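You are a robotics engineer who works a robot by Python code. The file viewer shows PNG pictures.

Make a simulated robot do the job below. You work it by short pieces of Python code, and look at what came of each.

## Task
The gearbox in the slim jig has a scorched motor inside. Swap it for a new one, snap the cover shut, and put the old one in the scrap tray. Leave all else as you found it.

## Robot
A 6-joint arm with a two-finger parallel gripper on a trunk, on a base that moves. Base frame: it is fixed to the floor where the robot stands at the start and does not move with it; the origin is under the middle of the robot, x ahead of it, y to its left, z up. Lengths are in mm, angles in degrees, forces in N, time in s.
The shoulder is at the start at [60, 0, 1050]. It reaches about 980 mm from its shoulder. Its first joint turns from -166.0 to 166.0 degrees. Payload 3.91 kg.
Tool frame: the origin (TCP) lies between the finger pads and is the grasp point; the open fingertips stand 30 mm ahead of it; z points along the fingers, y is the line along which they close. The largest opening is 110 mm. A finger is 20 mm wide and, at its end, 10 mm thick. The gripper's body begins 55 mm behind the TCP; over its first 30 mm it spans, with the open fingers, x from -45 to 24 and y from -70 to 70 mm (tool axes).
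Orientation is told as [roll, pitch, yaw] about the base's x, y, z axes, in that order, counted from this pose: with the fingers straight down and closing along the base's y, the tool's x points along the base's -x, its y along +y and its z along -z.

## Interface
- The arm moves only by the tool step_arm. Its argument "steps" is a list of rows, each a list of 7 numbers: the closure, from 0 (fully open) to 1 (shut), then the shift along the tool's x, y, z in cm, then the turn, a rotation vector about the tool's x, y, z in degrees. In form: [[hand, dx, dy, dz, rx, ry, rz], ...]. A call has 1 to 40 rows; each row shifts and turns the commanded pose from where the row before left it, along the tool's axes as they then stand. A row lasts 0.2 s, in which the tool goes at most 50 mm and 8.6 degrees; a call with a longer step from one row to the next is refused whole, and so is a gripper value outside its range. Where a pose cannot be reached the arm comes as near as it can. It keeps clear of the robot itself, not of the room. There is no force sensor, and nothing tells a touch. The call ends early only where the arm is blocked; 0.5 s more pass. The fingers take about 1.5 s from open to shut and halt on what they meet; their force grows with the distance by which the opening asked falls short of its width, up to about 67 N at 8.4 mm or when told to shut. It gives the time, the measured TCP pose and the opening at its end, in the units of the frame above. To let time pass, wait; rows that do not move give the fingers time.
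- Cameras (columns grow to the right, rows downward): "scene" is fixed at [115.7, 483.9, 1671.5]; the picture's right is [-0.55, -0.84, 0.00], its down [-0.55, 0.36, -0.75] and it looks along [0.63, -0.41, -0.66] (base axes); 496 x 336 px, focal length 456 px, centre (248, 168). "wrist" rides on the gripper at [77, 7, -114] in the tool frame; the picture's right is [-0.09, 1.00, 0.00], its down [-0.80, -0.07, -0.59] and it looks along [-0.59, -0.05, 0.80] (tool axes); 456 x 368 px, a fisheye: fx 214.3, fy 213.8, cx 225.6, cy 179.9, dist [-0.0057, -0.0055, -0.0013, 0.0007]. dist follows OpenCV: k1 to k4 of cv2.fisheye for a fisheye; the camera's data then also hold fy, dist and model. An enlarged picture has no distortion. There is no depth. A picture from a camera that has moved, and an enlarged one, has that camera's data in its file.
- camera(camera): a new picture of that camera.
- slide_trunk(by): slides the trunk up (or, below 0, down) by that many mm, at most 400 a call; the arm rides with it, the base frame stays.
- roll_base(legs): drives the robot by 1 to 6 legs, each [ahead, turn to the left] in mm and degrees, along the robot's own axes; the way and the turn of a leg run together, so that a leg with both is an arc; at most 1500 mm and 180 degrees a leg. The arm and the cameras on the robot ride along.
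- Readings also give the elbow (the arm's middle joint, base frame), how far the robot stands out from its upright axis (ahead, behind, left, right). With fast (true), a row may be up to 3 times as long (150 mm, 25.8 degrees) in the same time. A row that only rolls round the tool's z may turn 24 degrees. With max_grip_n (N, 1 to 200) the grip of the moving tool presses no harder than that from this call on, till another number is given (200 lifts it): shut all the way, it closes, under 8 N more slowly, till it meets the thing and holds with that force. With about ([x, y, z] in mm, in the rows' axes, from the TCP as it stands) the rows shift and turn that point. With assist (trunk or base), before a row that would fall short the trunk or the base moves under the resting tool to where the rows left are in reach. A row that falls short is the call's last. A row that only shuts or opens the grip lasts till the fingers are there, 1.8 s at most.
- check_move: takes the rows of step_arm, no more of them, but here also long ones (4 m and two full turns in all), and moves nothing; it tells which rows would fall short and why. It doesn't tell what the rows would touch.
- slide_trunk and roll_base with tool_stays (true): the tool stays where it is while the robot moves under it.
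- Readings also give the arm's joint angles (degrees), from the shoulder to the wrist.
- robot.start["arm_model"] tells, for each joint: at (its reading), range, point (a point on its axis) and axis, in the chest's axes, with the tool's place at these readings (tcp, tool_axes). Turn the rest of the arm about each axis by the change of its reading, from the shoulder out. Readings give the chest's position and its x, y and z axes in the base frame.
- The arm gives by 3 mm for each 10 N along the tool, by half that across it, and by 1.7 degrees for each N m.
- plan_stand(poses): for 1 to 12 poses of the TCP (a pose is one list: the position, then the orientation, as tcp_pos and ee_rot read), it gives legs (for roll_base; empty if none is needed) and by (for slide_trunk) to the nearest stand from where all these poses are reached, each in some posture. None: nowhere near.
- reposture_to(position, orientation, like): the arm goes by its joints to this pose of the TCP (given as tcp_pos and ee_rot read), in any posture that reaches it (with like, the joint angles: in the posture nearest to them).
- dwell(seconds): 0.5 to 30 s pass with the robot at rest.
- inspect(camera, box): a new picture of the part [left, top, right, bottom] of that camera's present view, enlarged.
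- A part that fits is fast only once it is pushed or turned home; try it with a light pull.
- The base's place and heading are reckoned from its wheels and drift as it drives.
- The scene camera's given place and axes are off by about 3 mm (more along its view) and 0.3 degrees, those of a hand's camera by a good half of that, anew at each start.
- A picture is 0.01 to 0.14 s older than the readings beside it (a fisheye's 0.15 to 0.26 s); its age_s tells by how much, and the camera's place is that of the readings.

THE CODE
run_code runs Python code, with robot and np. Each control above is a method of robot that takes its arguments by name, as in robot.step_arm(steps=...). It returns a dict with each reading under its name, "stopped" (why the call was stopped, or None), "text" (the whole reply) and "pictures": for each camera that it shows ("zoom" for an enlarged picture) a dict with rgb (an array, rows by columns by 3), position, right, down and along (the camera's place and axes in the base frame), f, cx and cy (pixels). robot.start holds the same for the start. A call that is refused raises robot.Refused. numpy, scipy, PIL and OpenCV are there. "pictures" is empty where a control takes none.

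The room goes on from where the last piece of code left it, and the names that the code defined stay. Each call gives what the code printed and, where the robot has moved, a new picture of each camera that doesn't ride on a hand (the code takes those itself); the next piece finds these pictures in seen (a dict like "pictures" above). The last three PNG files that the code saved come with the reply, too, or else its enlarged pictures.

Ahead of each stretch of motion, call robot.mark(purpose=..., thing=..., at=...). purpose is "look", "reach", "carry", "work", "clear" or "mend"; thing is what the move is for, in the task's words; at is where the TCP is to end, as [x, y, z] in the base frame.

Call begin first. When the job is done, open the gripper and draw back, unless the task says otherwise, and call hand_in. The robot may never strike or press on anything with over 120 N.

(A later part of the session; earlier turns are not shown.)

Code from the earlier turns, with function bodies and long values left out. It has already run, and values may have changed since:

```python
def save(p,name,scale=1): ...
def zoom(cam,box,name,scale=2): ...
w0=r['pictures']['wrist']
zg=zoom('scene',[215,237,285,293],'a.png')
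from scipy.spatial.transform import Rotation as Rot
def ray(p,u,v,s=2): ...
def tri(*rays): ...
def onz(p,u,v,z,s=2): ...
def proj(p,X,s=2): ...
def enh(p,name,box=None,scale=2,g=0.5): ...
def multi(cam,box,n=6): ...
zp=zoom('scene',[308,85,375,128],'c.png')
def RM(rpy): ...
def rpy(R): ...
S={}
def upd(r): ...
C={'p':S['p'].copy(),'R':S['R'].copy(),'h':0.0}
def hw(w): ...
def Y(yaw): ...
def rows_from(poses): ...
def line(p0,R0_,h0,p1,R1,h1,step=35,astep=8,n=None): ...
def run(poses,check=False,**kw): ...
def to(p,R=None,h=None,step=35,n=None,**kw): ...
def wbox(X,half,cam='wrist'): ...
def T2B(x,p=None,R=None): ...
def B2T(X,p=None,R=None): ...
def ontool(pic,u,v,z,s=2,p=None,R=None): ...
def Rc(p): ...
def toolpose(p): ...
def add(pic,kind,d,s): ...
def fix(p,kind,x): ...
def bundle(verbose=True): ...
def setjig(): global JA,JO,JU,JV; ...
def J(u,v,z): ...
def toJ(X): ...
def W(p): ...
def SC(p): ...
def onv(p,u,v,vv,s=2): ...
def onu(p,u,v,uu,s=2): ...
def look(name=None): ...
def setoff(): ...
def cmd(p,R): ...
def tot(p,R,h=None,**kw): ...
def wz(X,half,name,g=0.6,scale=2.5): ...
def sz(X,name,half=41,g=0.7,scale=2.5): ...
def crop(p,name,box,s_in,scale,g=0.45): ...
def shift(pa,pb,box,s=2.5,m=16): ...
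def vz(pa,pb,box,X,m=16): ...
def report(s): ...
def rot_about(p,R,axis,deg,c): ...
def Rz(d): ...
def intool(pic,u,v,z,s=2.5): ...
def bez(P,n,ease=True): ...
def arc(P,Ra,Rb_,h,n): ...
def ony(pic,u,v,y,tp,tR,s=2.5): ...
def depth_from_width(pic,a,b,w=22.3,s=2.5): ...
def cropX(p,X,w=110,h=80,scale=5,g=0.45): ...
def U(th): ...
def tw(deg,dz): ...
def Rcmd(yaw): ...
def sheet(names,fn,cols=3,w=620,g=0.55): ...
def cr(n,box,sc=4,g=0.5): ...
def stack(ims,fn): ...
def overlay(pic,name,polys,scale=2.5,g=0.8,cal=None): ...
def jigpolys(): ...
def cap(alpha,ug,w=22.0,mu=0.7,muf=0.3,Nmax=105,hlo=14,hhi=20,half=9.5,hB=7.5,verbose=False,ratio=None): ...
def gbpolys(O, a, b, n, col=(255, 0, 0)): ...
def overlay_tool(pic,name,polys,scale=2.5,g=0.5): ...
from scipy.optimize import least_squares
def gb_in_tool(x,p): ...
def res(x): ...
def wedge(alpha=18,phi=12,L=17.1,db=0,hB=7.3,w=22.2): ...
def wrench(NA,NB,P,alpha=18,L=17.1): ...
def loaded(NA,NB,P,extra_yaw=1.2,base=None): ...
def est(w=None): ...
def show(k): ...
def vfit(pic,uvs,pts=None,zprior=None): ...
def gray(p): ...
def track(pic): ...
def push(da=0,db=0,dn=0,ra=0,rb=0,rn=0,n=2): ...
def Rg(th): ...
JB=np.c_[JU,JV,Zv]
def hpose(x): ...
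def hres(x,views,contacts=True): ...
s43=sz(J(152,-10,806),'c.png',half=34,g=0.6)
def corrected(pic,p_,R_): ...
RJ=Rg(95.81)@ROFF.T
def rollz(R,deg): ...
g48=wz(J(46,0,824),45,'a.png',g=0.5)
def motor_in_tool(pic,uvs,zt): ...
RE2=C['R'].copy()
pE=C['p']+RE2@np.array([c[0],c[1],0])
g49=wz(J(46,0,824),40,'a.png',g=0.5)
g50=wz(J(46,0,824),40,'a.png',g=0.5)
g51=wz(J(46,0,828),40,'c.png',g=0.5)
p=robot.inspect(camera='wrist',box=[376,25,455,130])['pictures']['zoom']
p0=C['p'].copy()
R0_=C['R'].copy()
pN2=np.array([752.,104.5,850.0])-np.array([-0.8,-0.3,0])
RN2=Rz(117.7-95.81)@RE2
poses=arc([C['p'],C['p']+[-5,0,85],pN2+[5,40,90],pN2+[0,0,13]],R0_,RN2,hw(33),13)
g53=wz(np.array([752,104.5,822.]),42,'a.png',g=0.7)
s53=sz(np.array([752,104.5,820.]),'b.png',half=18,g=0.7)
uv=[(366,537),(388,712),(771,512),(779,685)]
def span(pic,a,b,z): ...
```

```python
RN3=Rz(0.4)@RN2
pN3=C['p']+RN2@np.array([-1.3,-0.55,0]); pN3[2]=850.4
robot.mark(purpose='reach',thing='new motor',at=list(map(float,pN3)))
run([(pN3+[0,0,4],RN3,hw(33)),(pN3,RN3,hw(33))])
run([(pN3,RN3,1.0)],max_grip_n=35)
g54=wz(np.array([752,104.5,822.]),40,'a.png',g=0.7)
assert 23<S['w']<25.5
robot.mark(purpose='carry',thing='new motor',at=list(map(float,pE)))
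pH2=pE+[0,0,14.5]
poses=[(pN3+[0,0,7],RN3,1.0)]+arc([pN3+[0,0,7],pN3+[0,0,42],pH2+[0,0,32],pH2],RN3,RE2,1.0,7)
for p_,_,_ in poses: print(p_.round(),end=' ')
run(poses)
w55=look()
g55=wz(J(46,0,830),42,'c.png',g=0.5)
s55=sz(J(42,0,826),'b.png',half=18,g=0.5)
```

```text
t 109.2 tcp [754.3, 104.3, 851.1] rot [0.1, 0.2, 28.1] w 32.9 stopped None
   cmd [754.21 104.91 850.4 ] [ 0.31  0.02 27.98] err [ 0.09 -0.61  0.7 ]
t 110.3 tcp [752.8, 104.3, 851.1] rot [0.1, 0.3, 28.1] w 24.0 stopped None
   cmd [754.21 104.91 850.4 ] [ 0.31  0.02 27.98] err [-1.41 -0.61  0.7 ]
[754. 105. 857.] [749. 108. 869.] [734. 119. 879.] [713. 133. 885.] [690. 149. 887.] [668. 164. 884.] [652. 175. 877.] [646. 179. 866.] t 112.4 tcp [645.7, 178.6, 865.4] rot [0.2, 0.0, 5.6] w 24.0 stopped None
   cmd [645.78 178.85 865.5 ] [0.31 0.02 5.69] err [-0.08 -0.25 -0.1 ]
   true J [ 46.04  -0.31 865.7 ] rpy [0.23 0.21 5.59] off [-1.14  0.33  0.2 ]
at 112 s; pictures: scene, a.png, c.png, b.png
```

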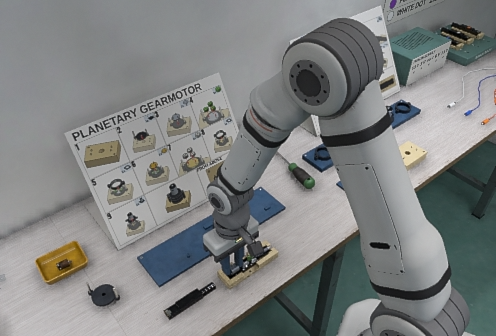

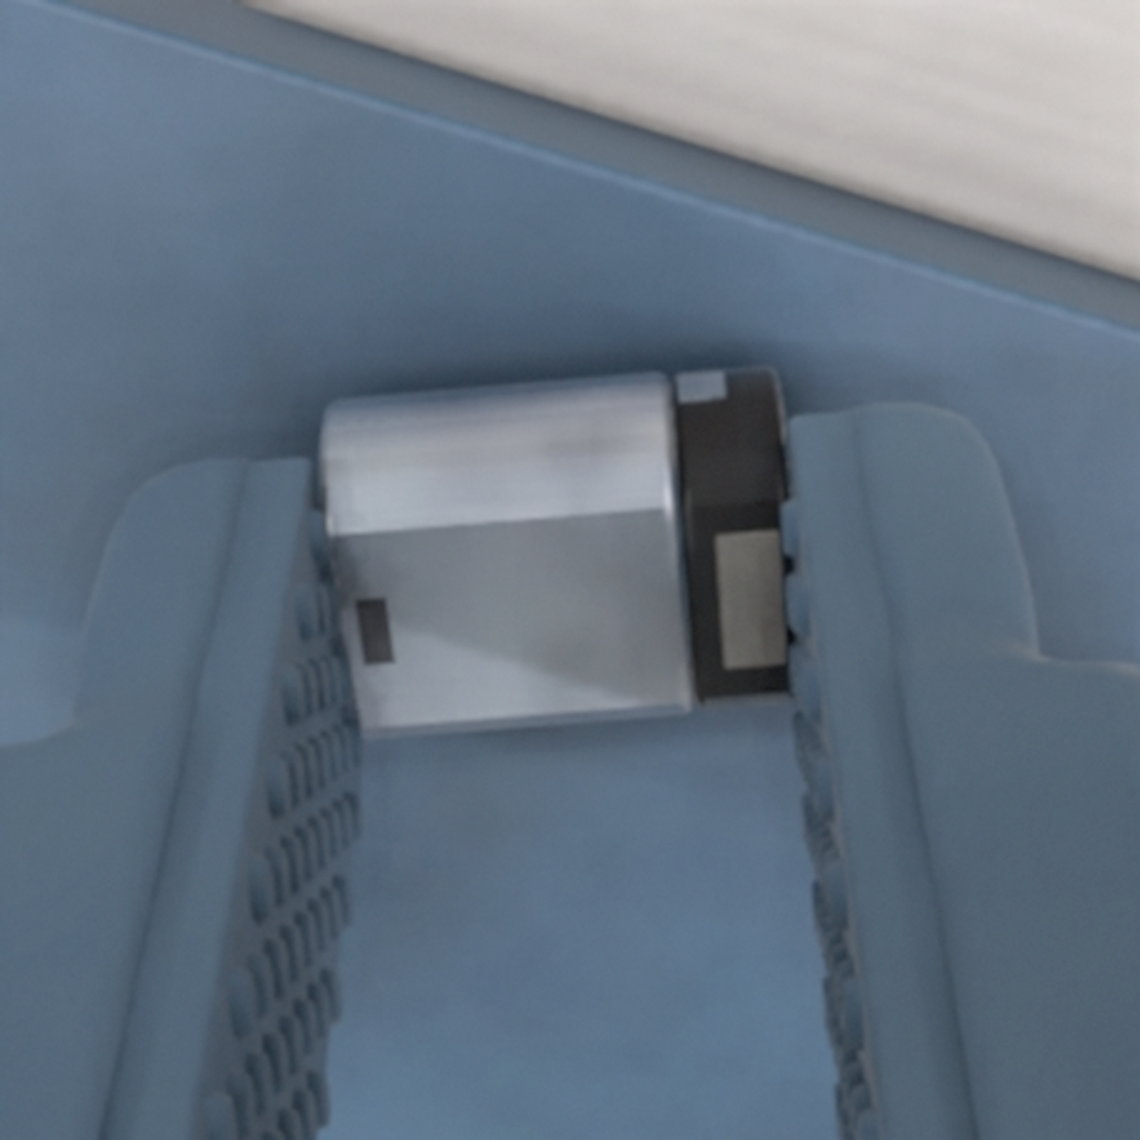

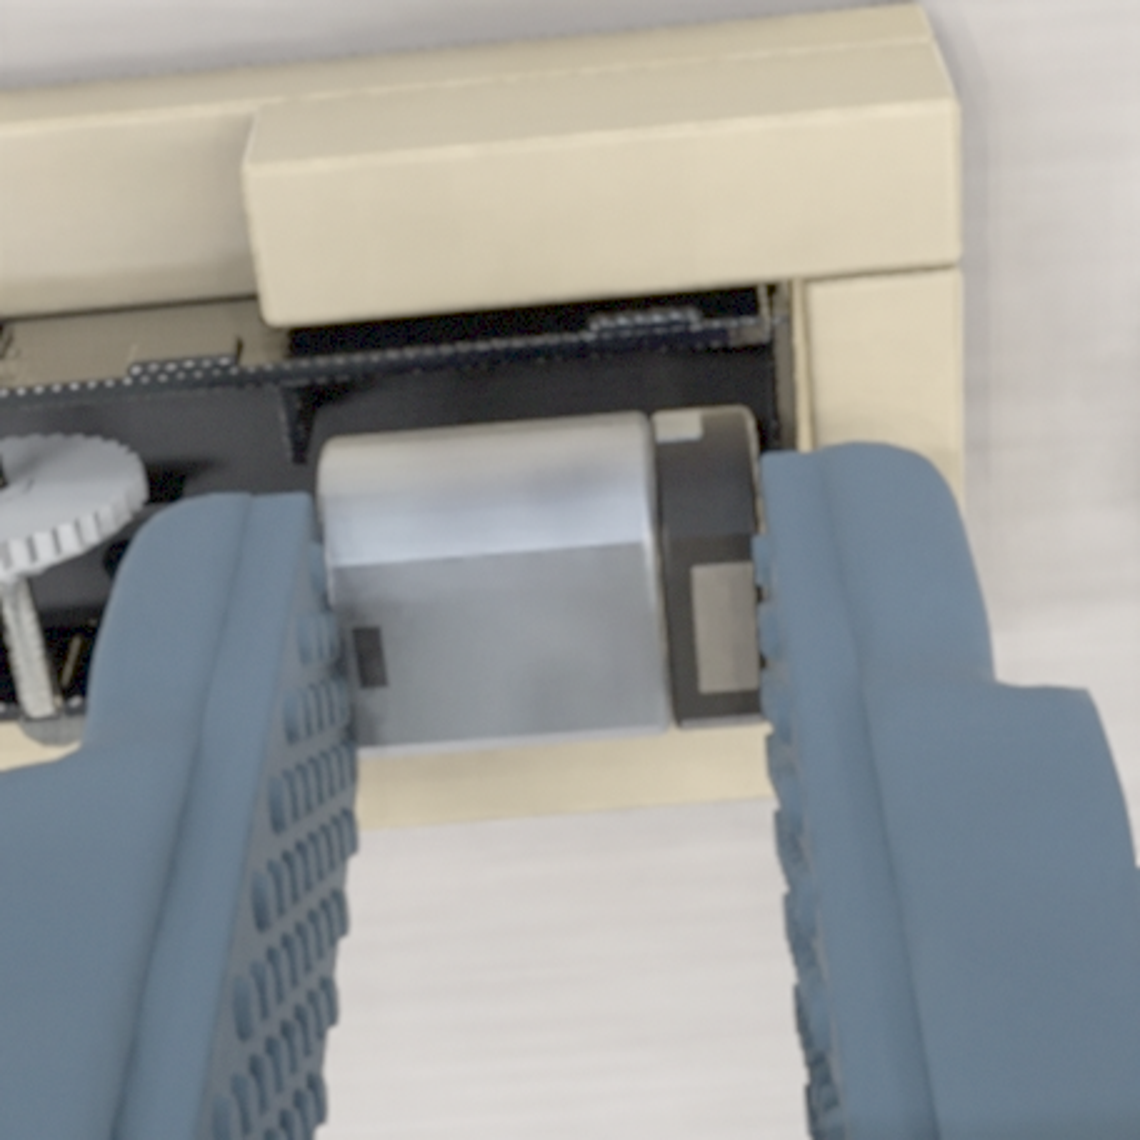

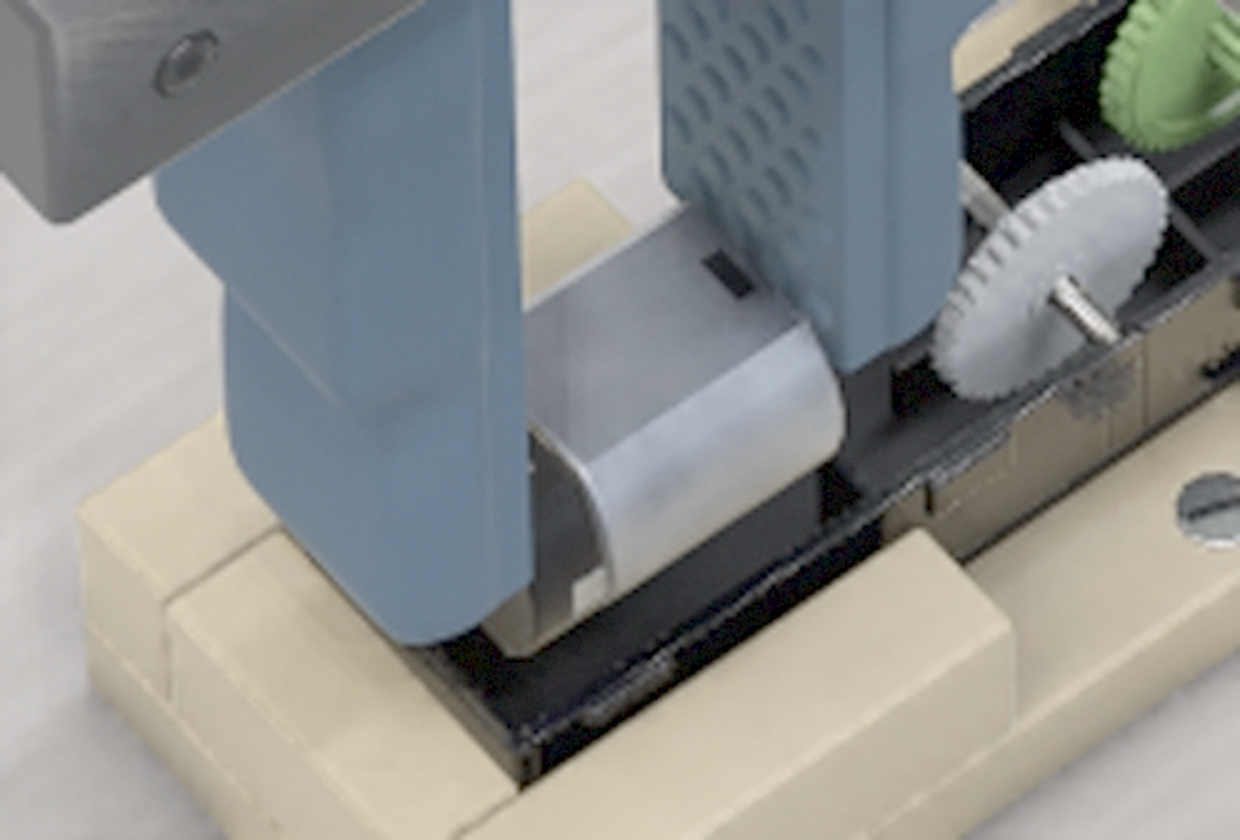

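```python
pts=[J(30,22.2,819.6),J(30,13.2,819.6),J(71.7,22.2,819.6),J(71.7,13.2,819.6),J(62.7,13.2,819.6)]
for nm,pic,uvs,cmd in (('g50',g50,[(192,160),(224,335),(1013,83),(1014,268),(838,285)],pE),('g51',g51,[(199,157),(229,328),(1004,80),(1005,261),(831,278)],pE+[0,0,5]),('g55',g55,[(243,169),(270,326),(959,101),(960,265),(806,280)],C['p'])):
    q=W(pic); tp,tR=toolpose(pic)
    # jig points in the tool's horizontal plane, with the height taken from the command
    Q=[]
    for X,uv in zip(pts,uvs):
        o,d=ray(q,*uv,2.5); o=o-tp+cmd; Xe=o+d*(819.6-o[2])/d[2]; Q.append(toJ(X)-toJ(Xe))
    print(nm,'true-cmd (u,v)',np.mean(Q,0)[:2].round(2))
def onJ(pic,uv,z,cmd):
    q=W(pic); tp,tR=toolpose(pic); o,d=ray(q,*uv,2.5); o=o-tp+cmd; return toJ(o+d*(z-o[2])/d[2])-toJ(cmd)
print('rim corner rel. TCP  old',onJ(g50,(817,326),820.5,pE).round(2),onJ(g51,(812,318),820.5,pE+[0,0,5]).round(2),' new',onJ(g55,(788,316),820.5,C['p']).round(2))
print('lug rel. TCP  old',onJ(g50,(188,372),820,pE).round(2),onJ(g51,(192,362),820,pE+[0,0,5]).round(2),' new',onJ(g55,(236,358),820,C['p']).round(2))
print('slot old',intool(g51,346,616,25.7).round(2),'new',intool(g54,375.5,631,26.6).round(2),intool(g55,370,657,26.6).round(2))
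print('label old',intool(g51,686,514,25.7).round(2),'new',intool(g54,716,534,26.6).round(2),intool(g55,692,566,26.6).round(2))
```

```text
g50 true-cmd (u,v) [-0.24  0.71]
g51 true-cmd (u,v) [-0.13  1.56]
g55 true-cmd (u,v) [0.37 0.8 ]
rim corner rel. TCP  old [ 15.9  11.8 -30.5] [ 15.92  10.93 -35.5 ]  new [ 15.26  11.75 -45.  ]
lug rel. TCP  old [-17.22  12.03 -31.  ] [-17.73  11.28 -36.  ]  new [-17.98  11.97 -45.5 ]
slot old [  0.52 -10.18  25.7 ] new [  0.87 -10.21  26.6 ] [  0.93 -10.29  26.6 ]
label old [ 4.98  8.34 25.7 ] new [ 5.03  8.41 26.6 ] [ 5.06  8.32 26.6 ]
at 112 s; pictures: none, as the robot has not moved
```

```python
pI=pE-0.65*JU-0.3*JV+[0,0,0.9]
robot.mark(purpose='carry',thing='new motor',at=list(map(float,pI)))
run([(pI+[0,0,11],RE2,1.0),(pI+[0,0,7],RE2,1.0),(pI+[0,0,3],RE2,1.0),(pI+[0,0,0],RE2,1.0),(pI+[0,0,-2.2],RE2,1.0)])
w56=look()
g56=wz(J(46,0,824),40,'a.png',g=0.5)
s56=sz(J(40,0,822),'b.png',half=18,g=0.5)
```

```text
t 113.5 tcp [644.4, 178.3, 851.3] rot [0.2, 0.0, 5.6] w 24.0 stopped None
   cmd [646.15 178.24 849.7 ] [0.31 0.02 5.69] err [-1.75  0.06  1.6 ]
   true J [ 45.63  -0.05 852.62] rpy [0.2  0.27 5.61] off [-1.73  0.51  2.92]
at 114 s; pictures: scene, a.png, b.png
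```

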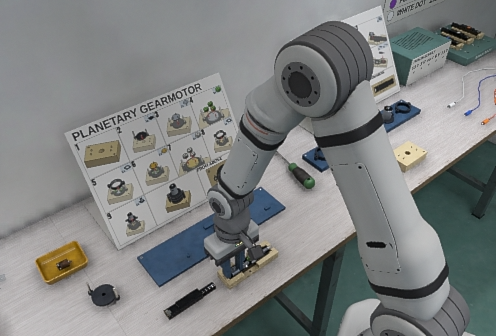

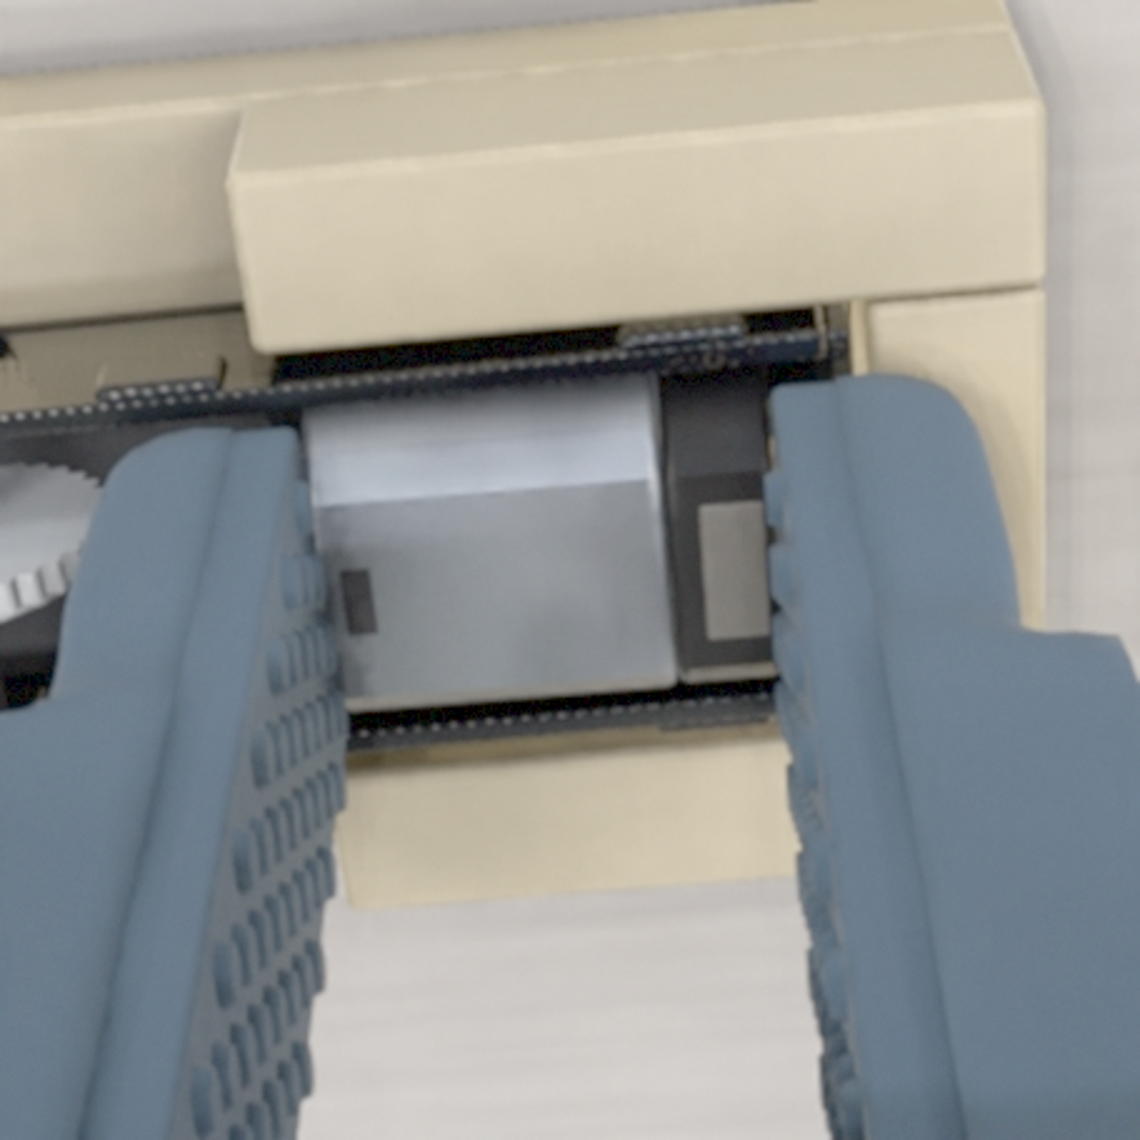

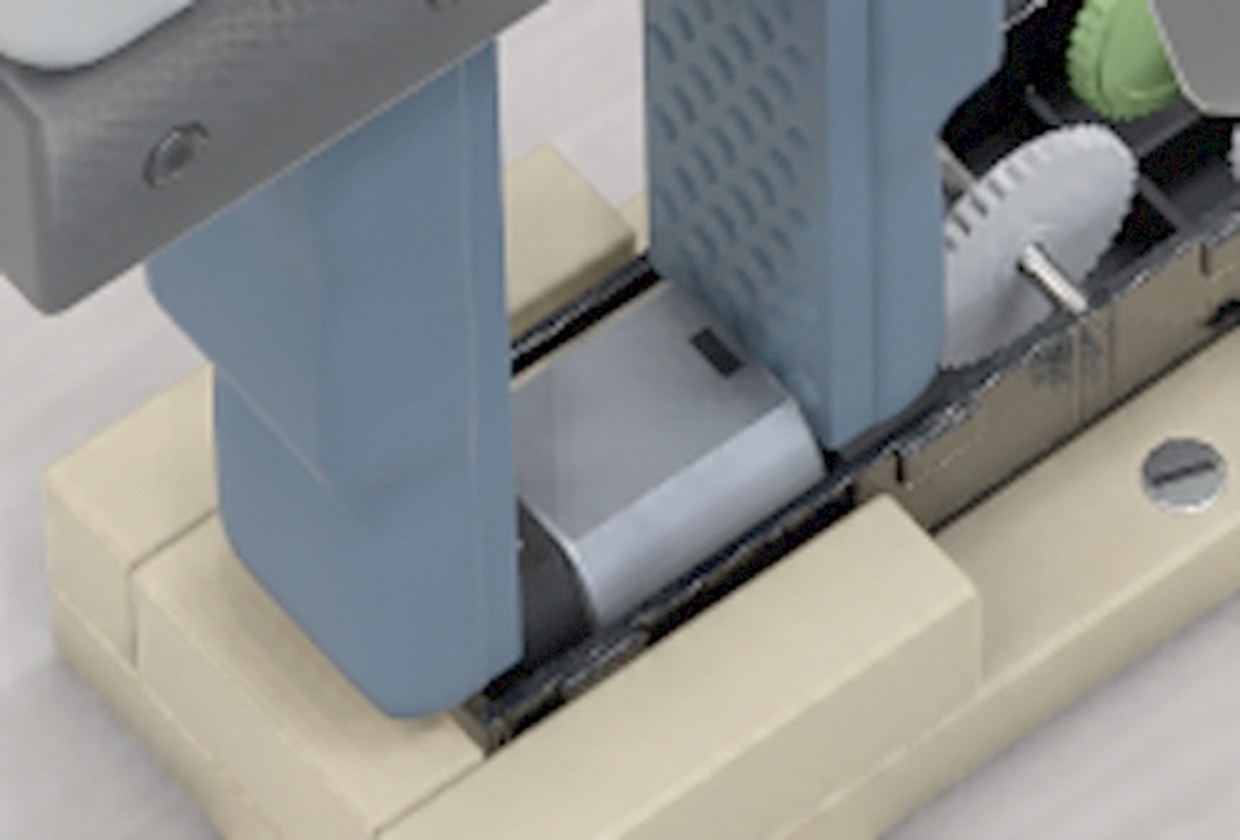

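```python
CP=[((61,11.15,12),(247,826)),((-24.5,11.15,12),(864,417)),((-60.2,8.7,12),(1102,248)),((61,11.15,22),(241,771)),((61,-11.15,22),(138,643))]
def cres(x):
    O_=J(x[0],x[1],800.5-12); R_=JB@Rot.from_euler('z',x[2],degrees=True).as_matrix()
    return np.concatenate([proj(SC(s43),O_+R_@np.array(p),2.5)-np.array(uv) for p,uv in CP])
r_=least_squares(cres,[152,-10,0]); print(r_.x.round(2),r_.fun.round(1)); xC=r_.x
pC=J(xC[0]+3,xC[1],834.0)-np.array([-1.0,-0.5,0]); RC=Rz(xC[2])@RJ
pR=pI+0.4*JU-0.5*JV+[0,0,0.1]
robot.mark(purpose='clear',thing='new motor',at=list(map(float,pR+[0,0,20])))
run([(pR,RE2,1.0),(pR,RE2,hw(29.5)),(pR+[0,0,13],RE2,hw(29.5))])
robot.mark(purpose='reach',thing='gearbox cover',at=list(map(float,pC)))
poses=arc([C['p'],C['p']+[0,0,16]+20*JU,pC+[0,0,48]-10*JU,pC+[0,0,16]],RE2,RC,hw(34),11)
for p_,_,_ in poses: print(toJ(p_).round(),end=' ')
run(poses)
w57=look()
g57=wz(J(xC[0]+25,xC[1],810),62,'a.png',g=0.5)
Oc=J(xC[0],xC[1],788.5); Rc_=JB@Rot.from_euler('z',xC[2],degrees=True).as_matrix()
overlay(g57,'a.png',[p for p in gbpolys(Oc,*Rc_.T) if p[1]!=(0,255,0)],g=0.5,cal=W)
s57=sz(J(0,0,820),'b.png',half=32,g=0.5)
s57m=sz(J(40,0,822),'c.png',half=18,g=0.5)
```

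```text
[152.36  -8.49  -0.68] [ 0.8 -2.1  4.   1.5 -1.1 -3.  -3.3  6.6 -0.2 -3.5]
t 114.7 tcp [646.8, 176.9, 865.4] rot [0.2, 0.1, 5.7] w 30.0 stopped None
   cmd [646.61 178.68 865.  ] [0.31 0.02 5.69] err [ 0.19 -1.78  0.4 ]
[ 51.  -2. 868.] [ 59.  -3. 871.] [ 70.  -3. 874.] [ 83.  -4. 876.] [ 97.  -5. 876.] [111.  -6. 875.] [125.  -7. 872.] [137.  -8. 868.] [147.  -9. 862.] [153.  -9. 856.] [156. -10. 850.] t 117.3 tcp [640.3, 288.9, 849.0] rot [0.1, 0.4, -85.1] w 33.7 stopped None
   cmd [642.71 289.27 850.  ] [ -0.02   0.31 -84.98] err [-2.41 -0.37 -1.  ]
   true J [156.55  -8.46 849.24] rpy [ -0.07   0.43 -85.01] off [-1.15  0.68 -0.76]
at 117 s; pictures: scene, a.png, b.png, c.png
```

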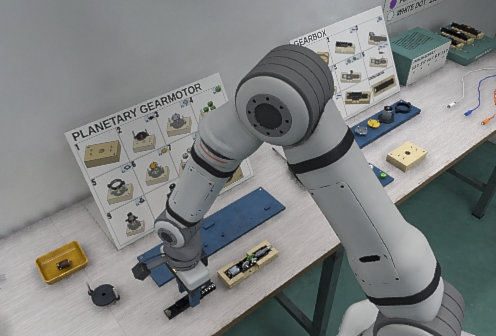

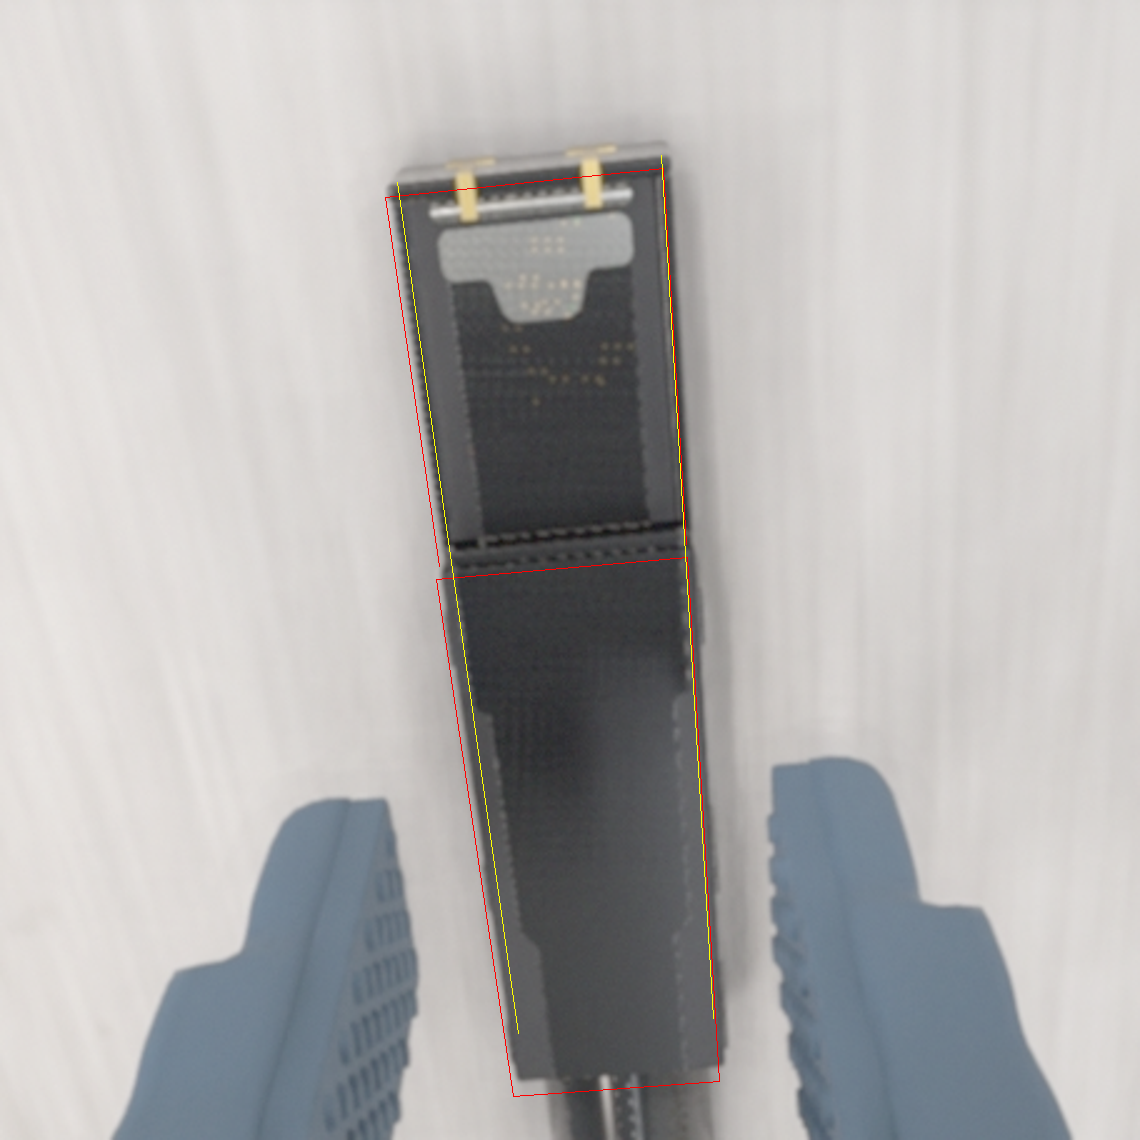

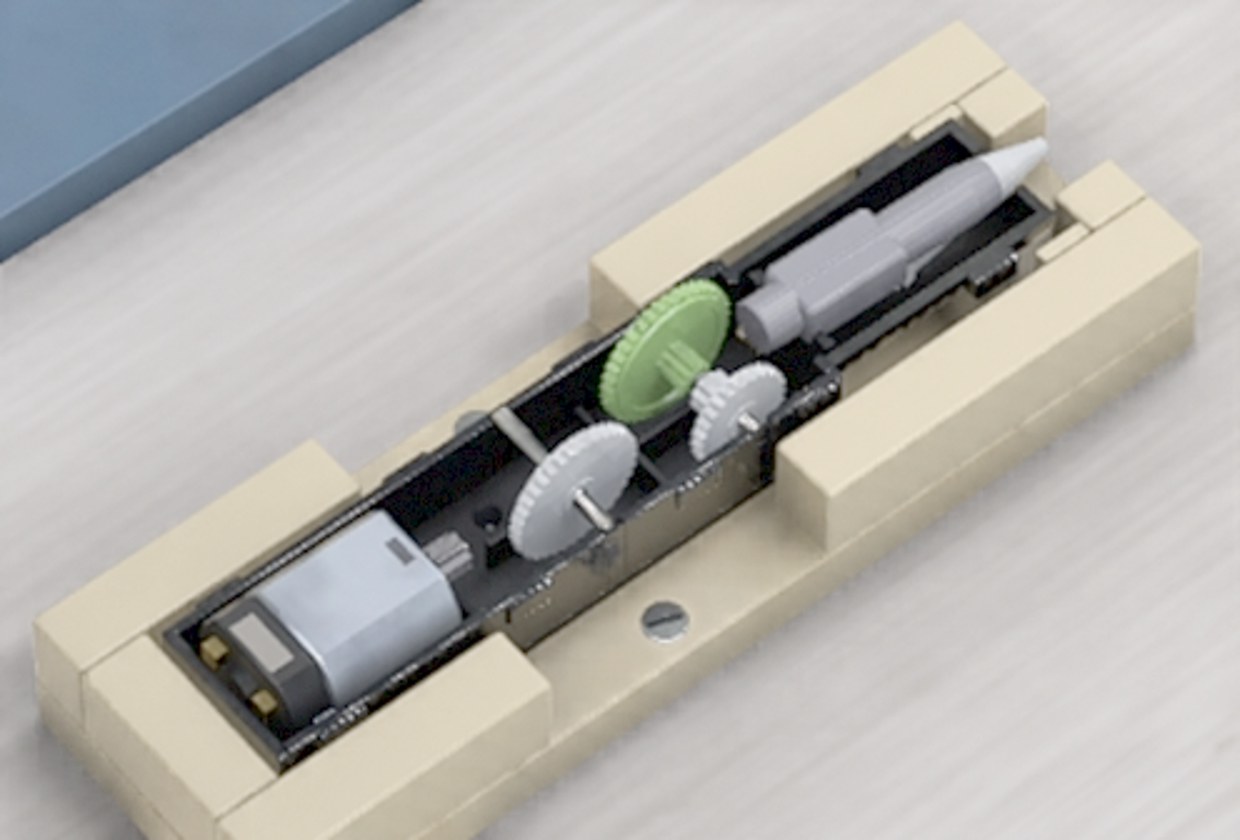

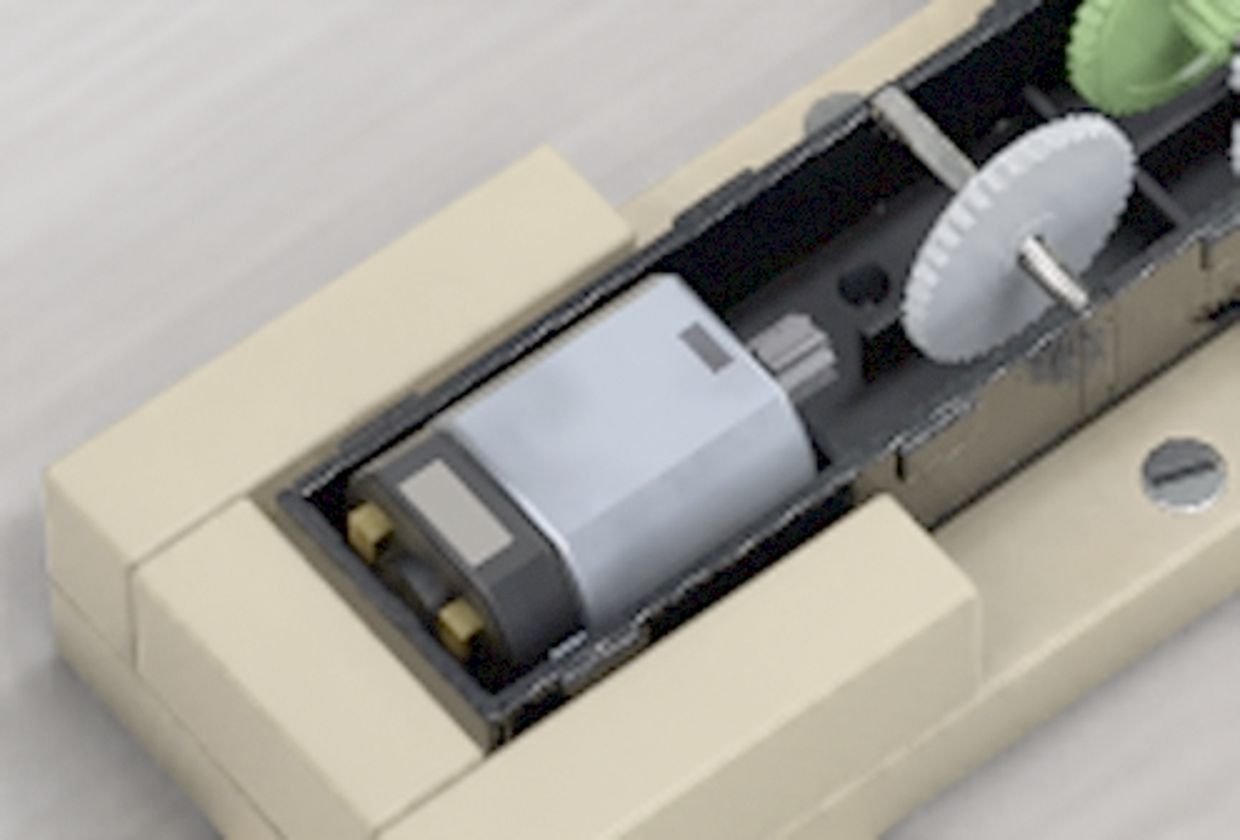

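```python
p=robot.inspect(camera='scene',box=[360,48,398,74])['pictures']['zoom']; enh(p,'a.png',None,2.5,0.8)
p=robot.inspect(camera='scene',box=[332,62,370,88])['pictures']['zoom']; enh(p,'b.png',None,2.5,0.8)
enh(zp,'c.png',None,3,0.8)
```

```text
at 117 s; pictures: a.png, b.png, c.png
```

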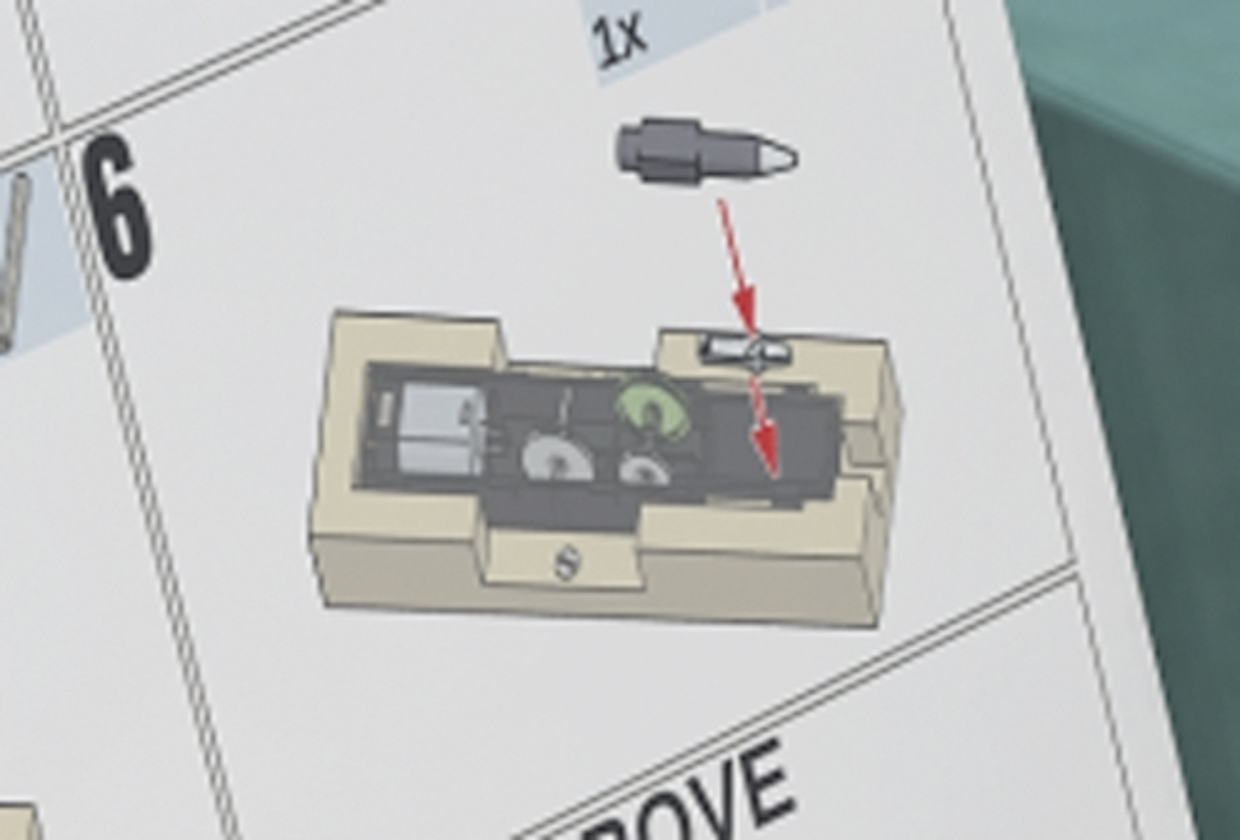

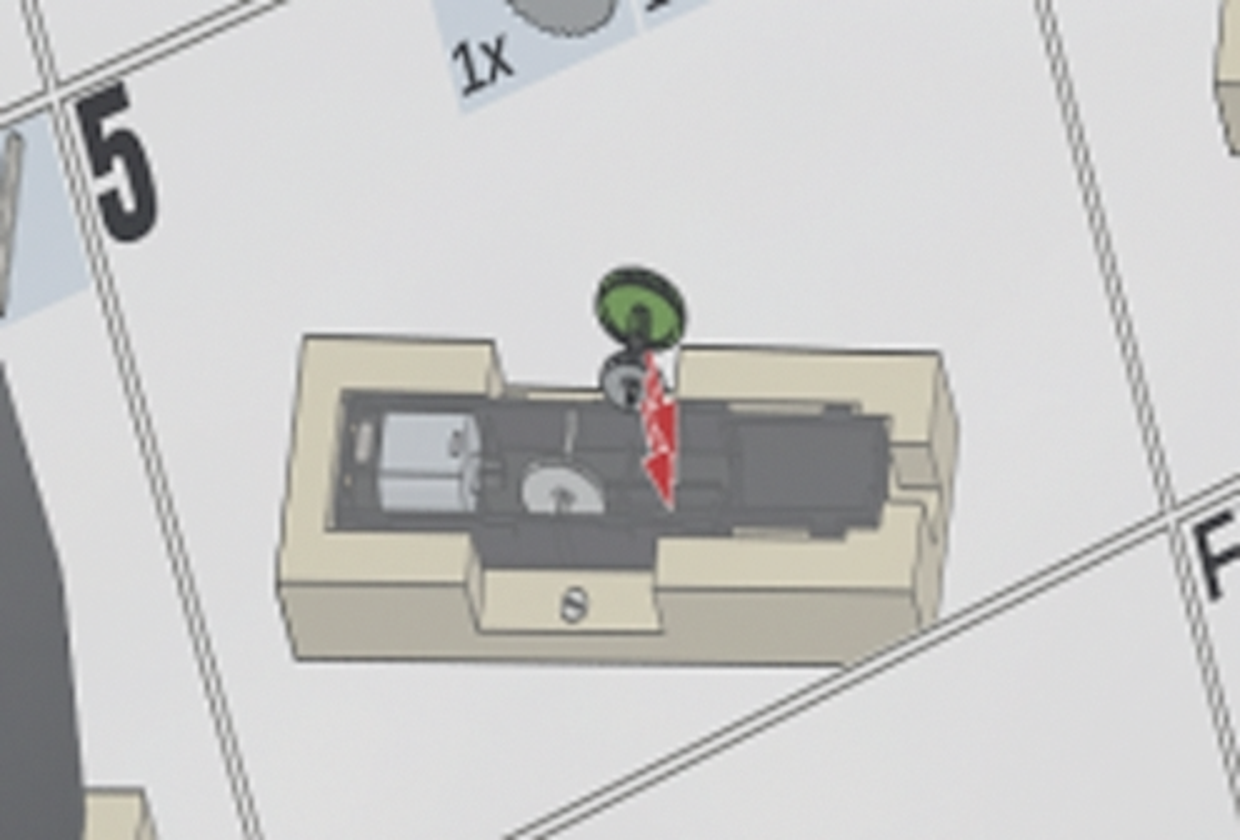

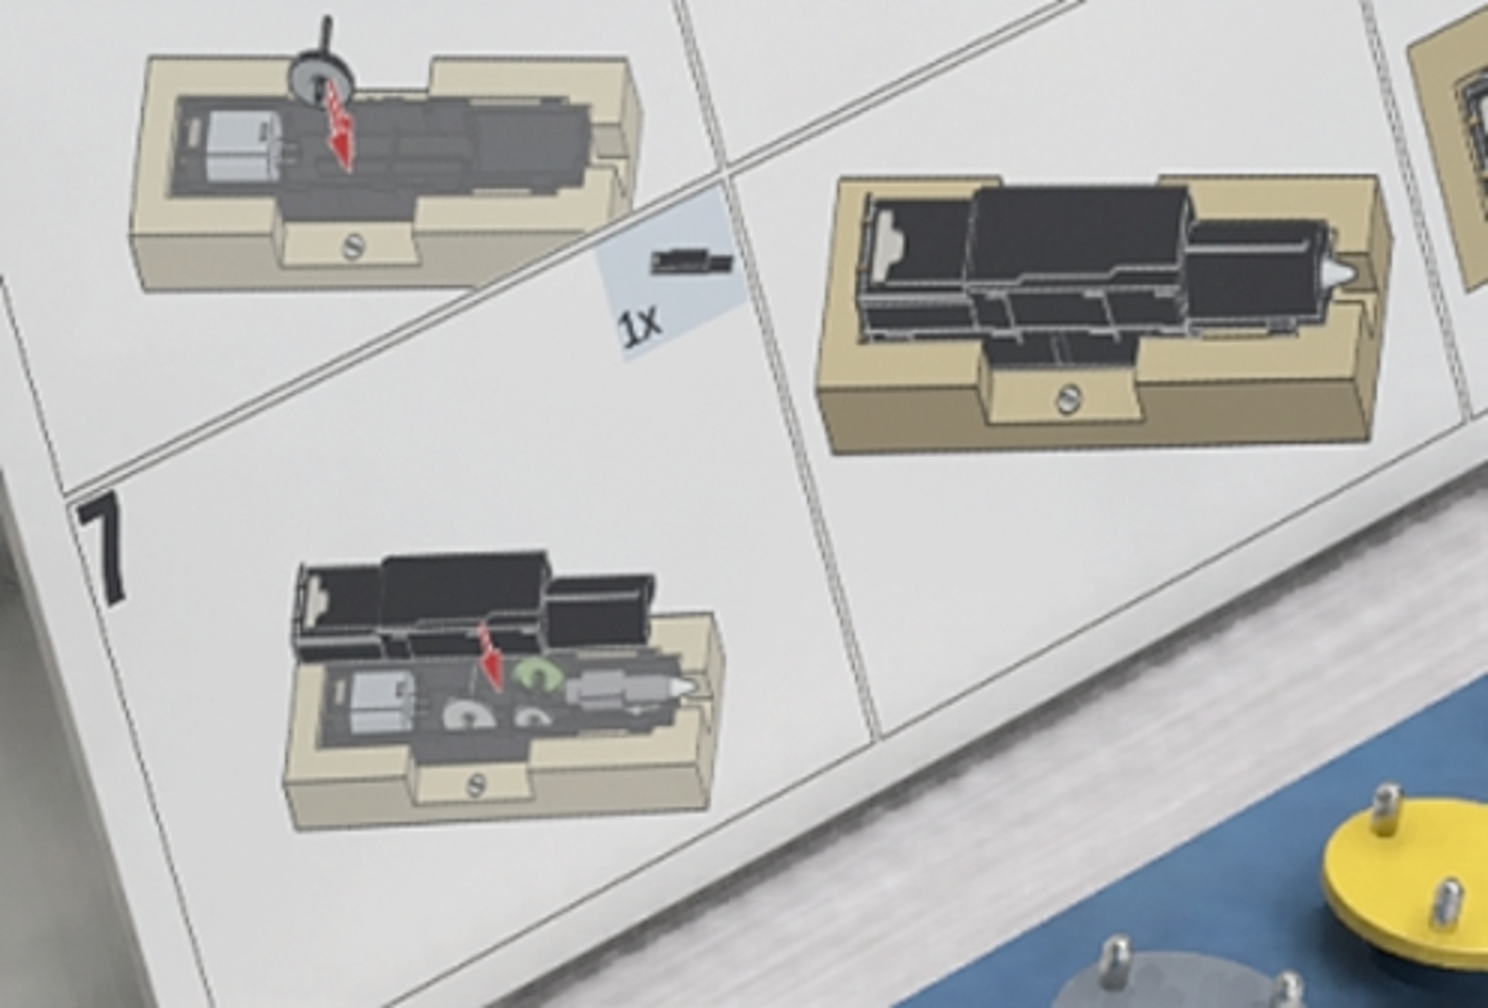

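```python
p=robot.inspect(camera='scene',box=[366,72,402,97])['pictures']['zoom']; enh(p,'a.png',None,2.5,0.6)
s57n=sz(J(-40,0,822),'b.png',half=16,g=0.6)
s57g=sz(J(-8,0,822),'c.png',half=14,g=0.6)
```

```text
at 117 s; pictures: a.png, b.png, c.png
```

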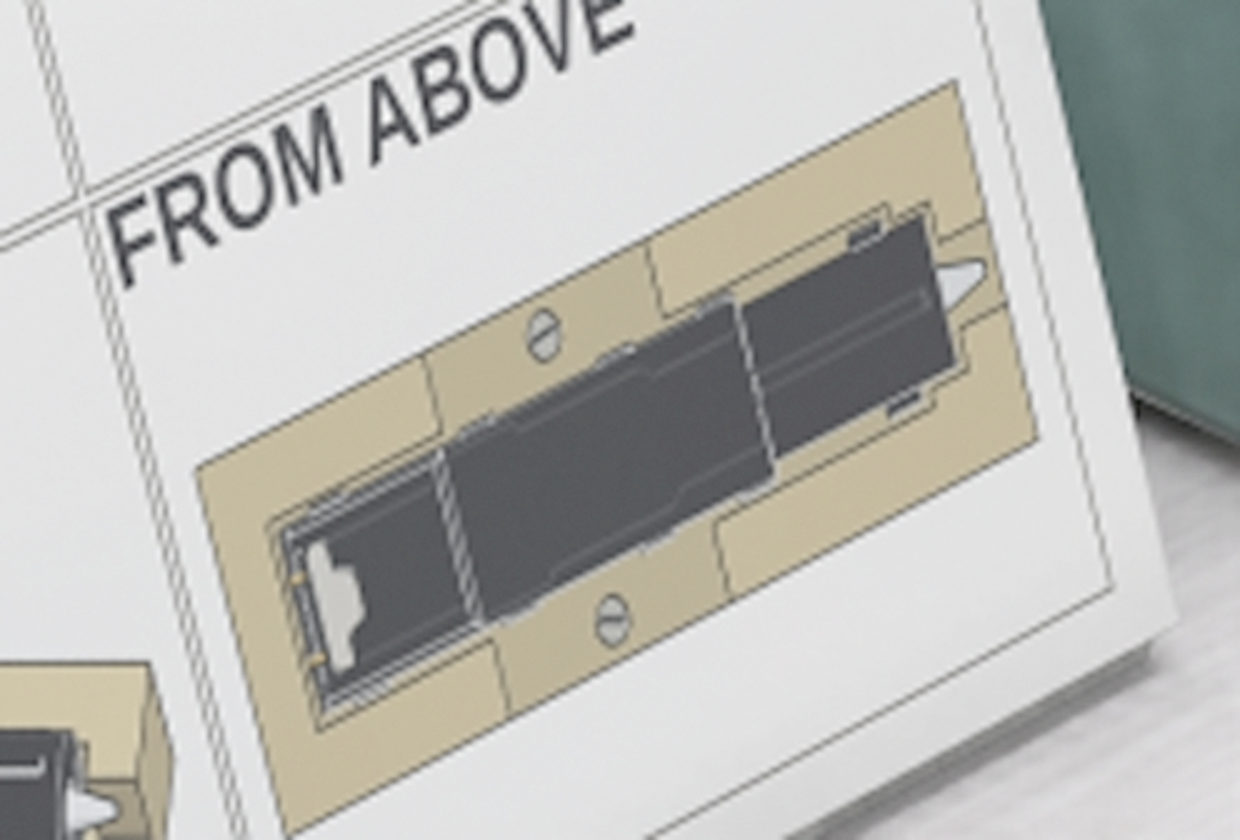

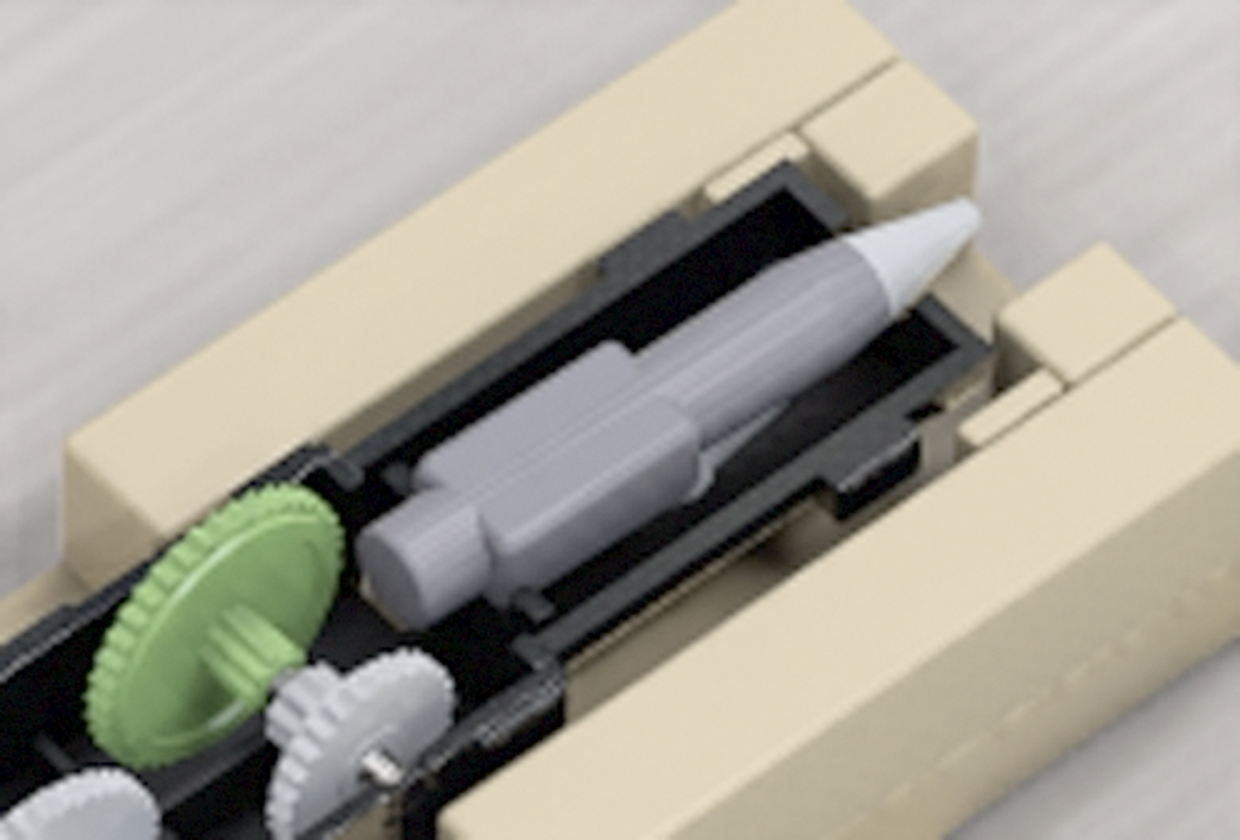

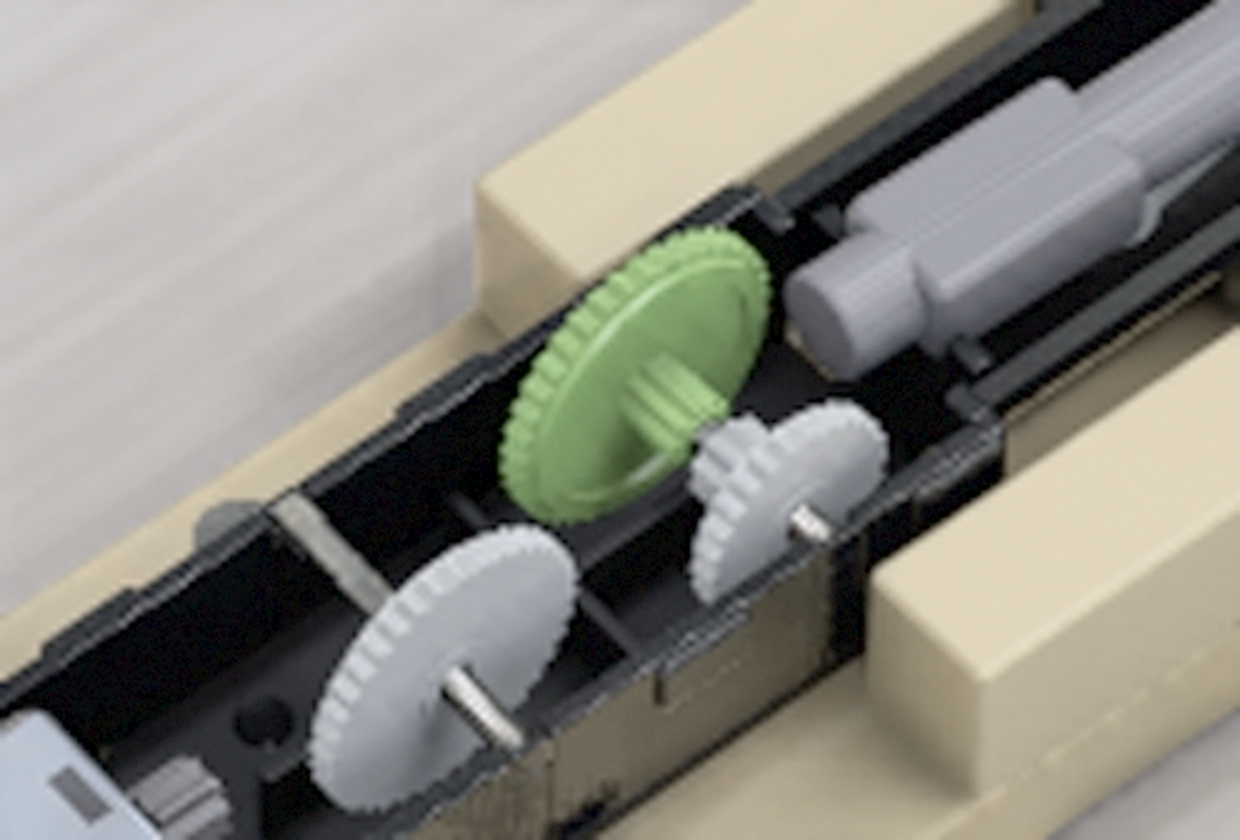

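```python
def onv(pic,u,v,vv,s):
    o,d=ray(SC(pic),u,v,s); t=((J(0,vv,0)-o)@JV)/(d@JV); return toJ(o+t*d)
print('start tip',onv(zg,1319,188,0,3.5).round(2),' cone base',onv(zg,1290,203,0,3.5).round(2))
print('now tip',onv(s57n,975,208,0,2.5).round(2),'cone base',onv(s57n,872,276,0,2.5).round(2))
for nm,pic,uv in (('nose far',s57n,(786,160)),('nose near',s57n,(992,349)),('gear far',s57n,(318,445)),('gear near',s57n,(563,673)),('rear far',s57m,(277,495)),('rear near',s57m,(491,718))):
    print(nm,toJ(onz(SC(pic),*uv,820.4,2.5)).round(2))
for nm,pic,uv in (('jig rear far',s57m,(248,498)),('jig rear near',s57m,(488,757)),('B near',s57m,(890,492)),('A far',s57m,(634,238)),('Bp near',s57g,(872,574)),('Ap outer',s57g,(477,188))):
    print(nm,toJ(onz(SC(pic),*uv,819.6,2.5)).round(2))
```

```text
start tip [-69.57  -0.   820.88]  cone base [-65.24  -0.   821.63]
now tip [-65.73  -0.   821.98] cone base [-57.38  -0.   821.98]
nose far [-59.98 -11.09 820.4 ]
nose near [-60.28   7.94 820.4 ]
gear far [-23.6 -12.3 820.4]
gear near [-24.23  10.14 820.4 ]
rear far [ 61.28 -11.09 820.4 ]
rear near [ 60.84  11.25 820.4 ]
jig rear far [ 62.56 -12.56 819.6 ]
jig rear near [ 62.45  13.03 819.6 ]
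B near [ 29.88  13.25 819.6 ]
A far [ 30.57 -13.07 819.6 ]
Bp near [-12.24  13.1  819.6 ]
Ap outer [-11.88 -22.41 819.6 ]
at 117 s; pictures: none, as the robot has not moved
```

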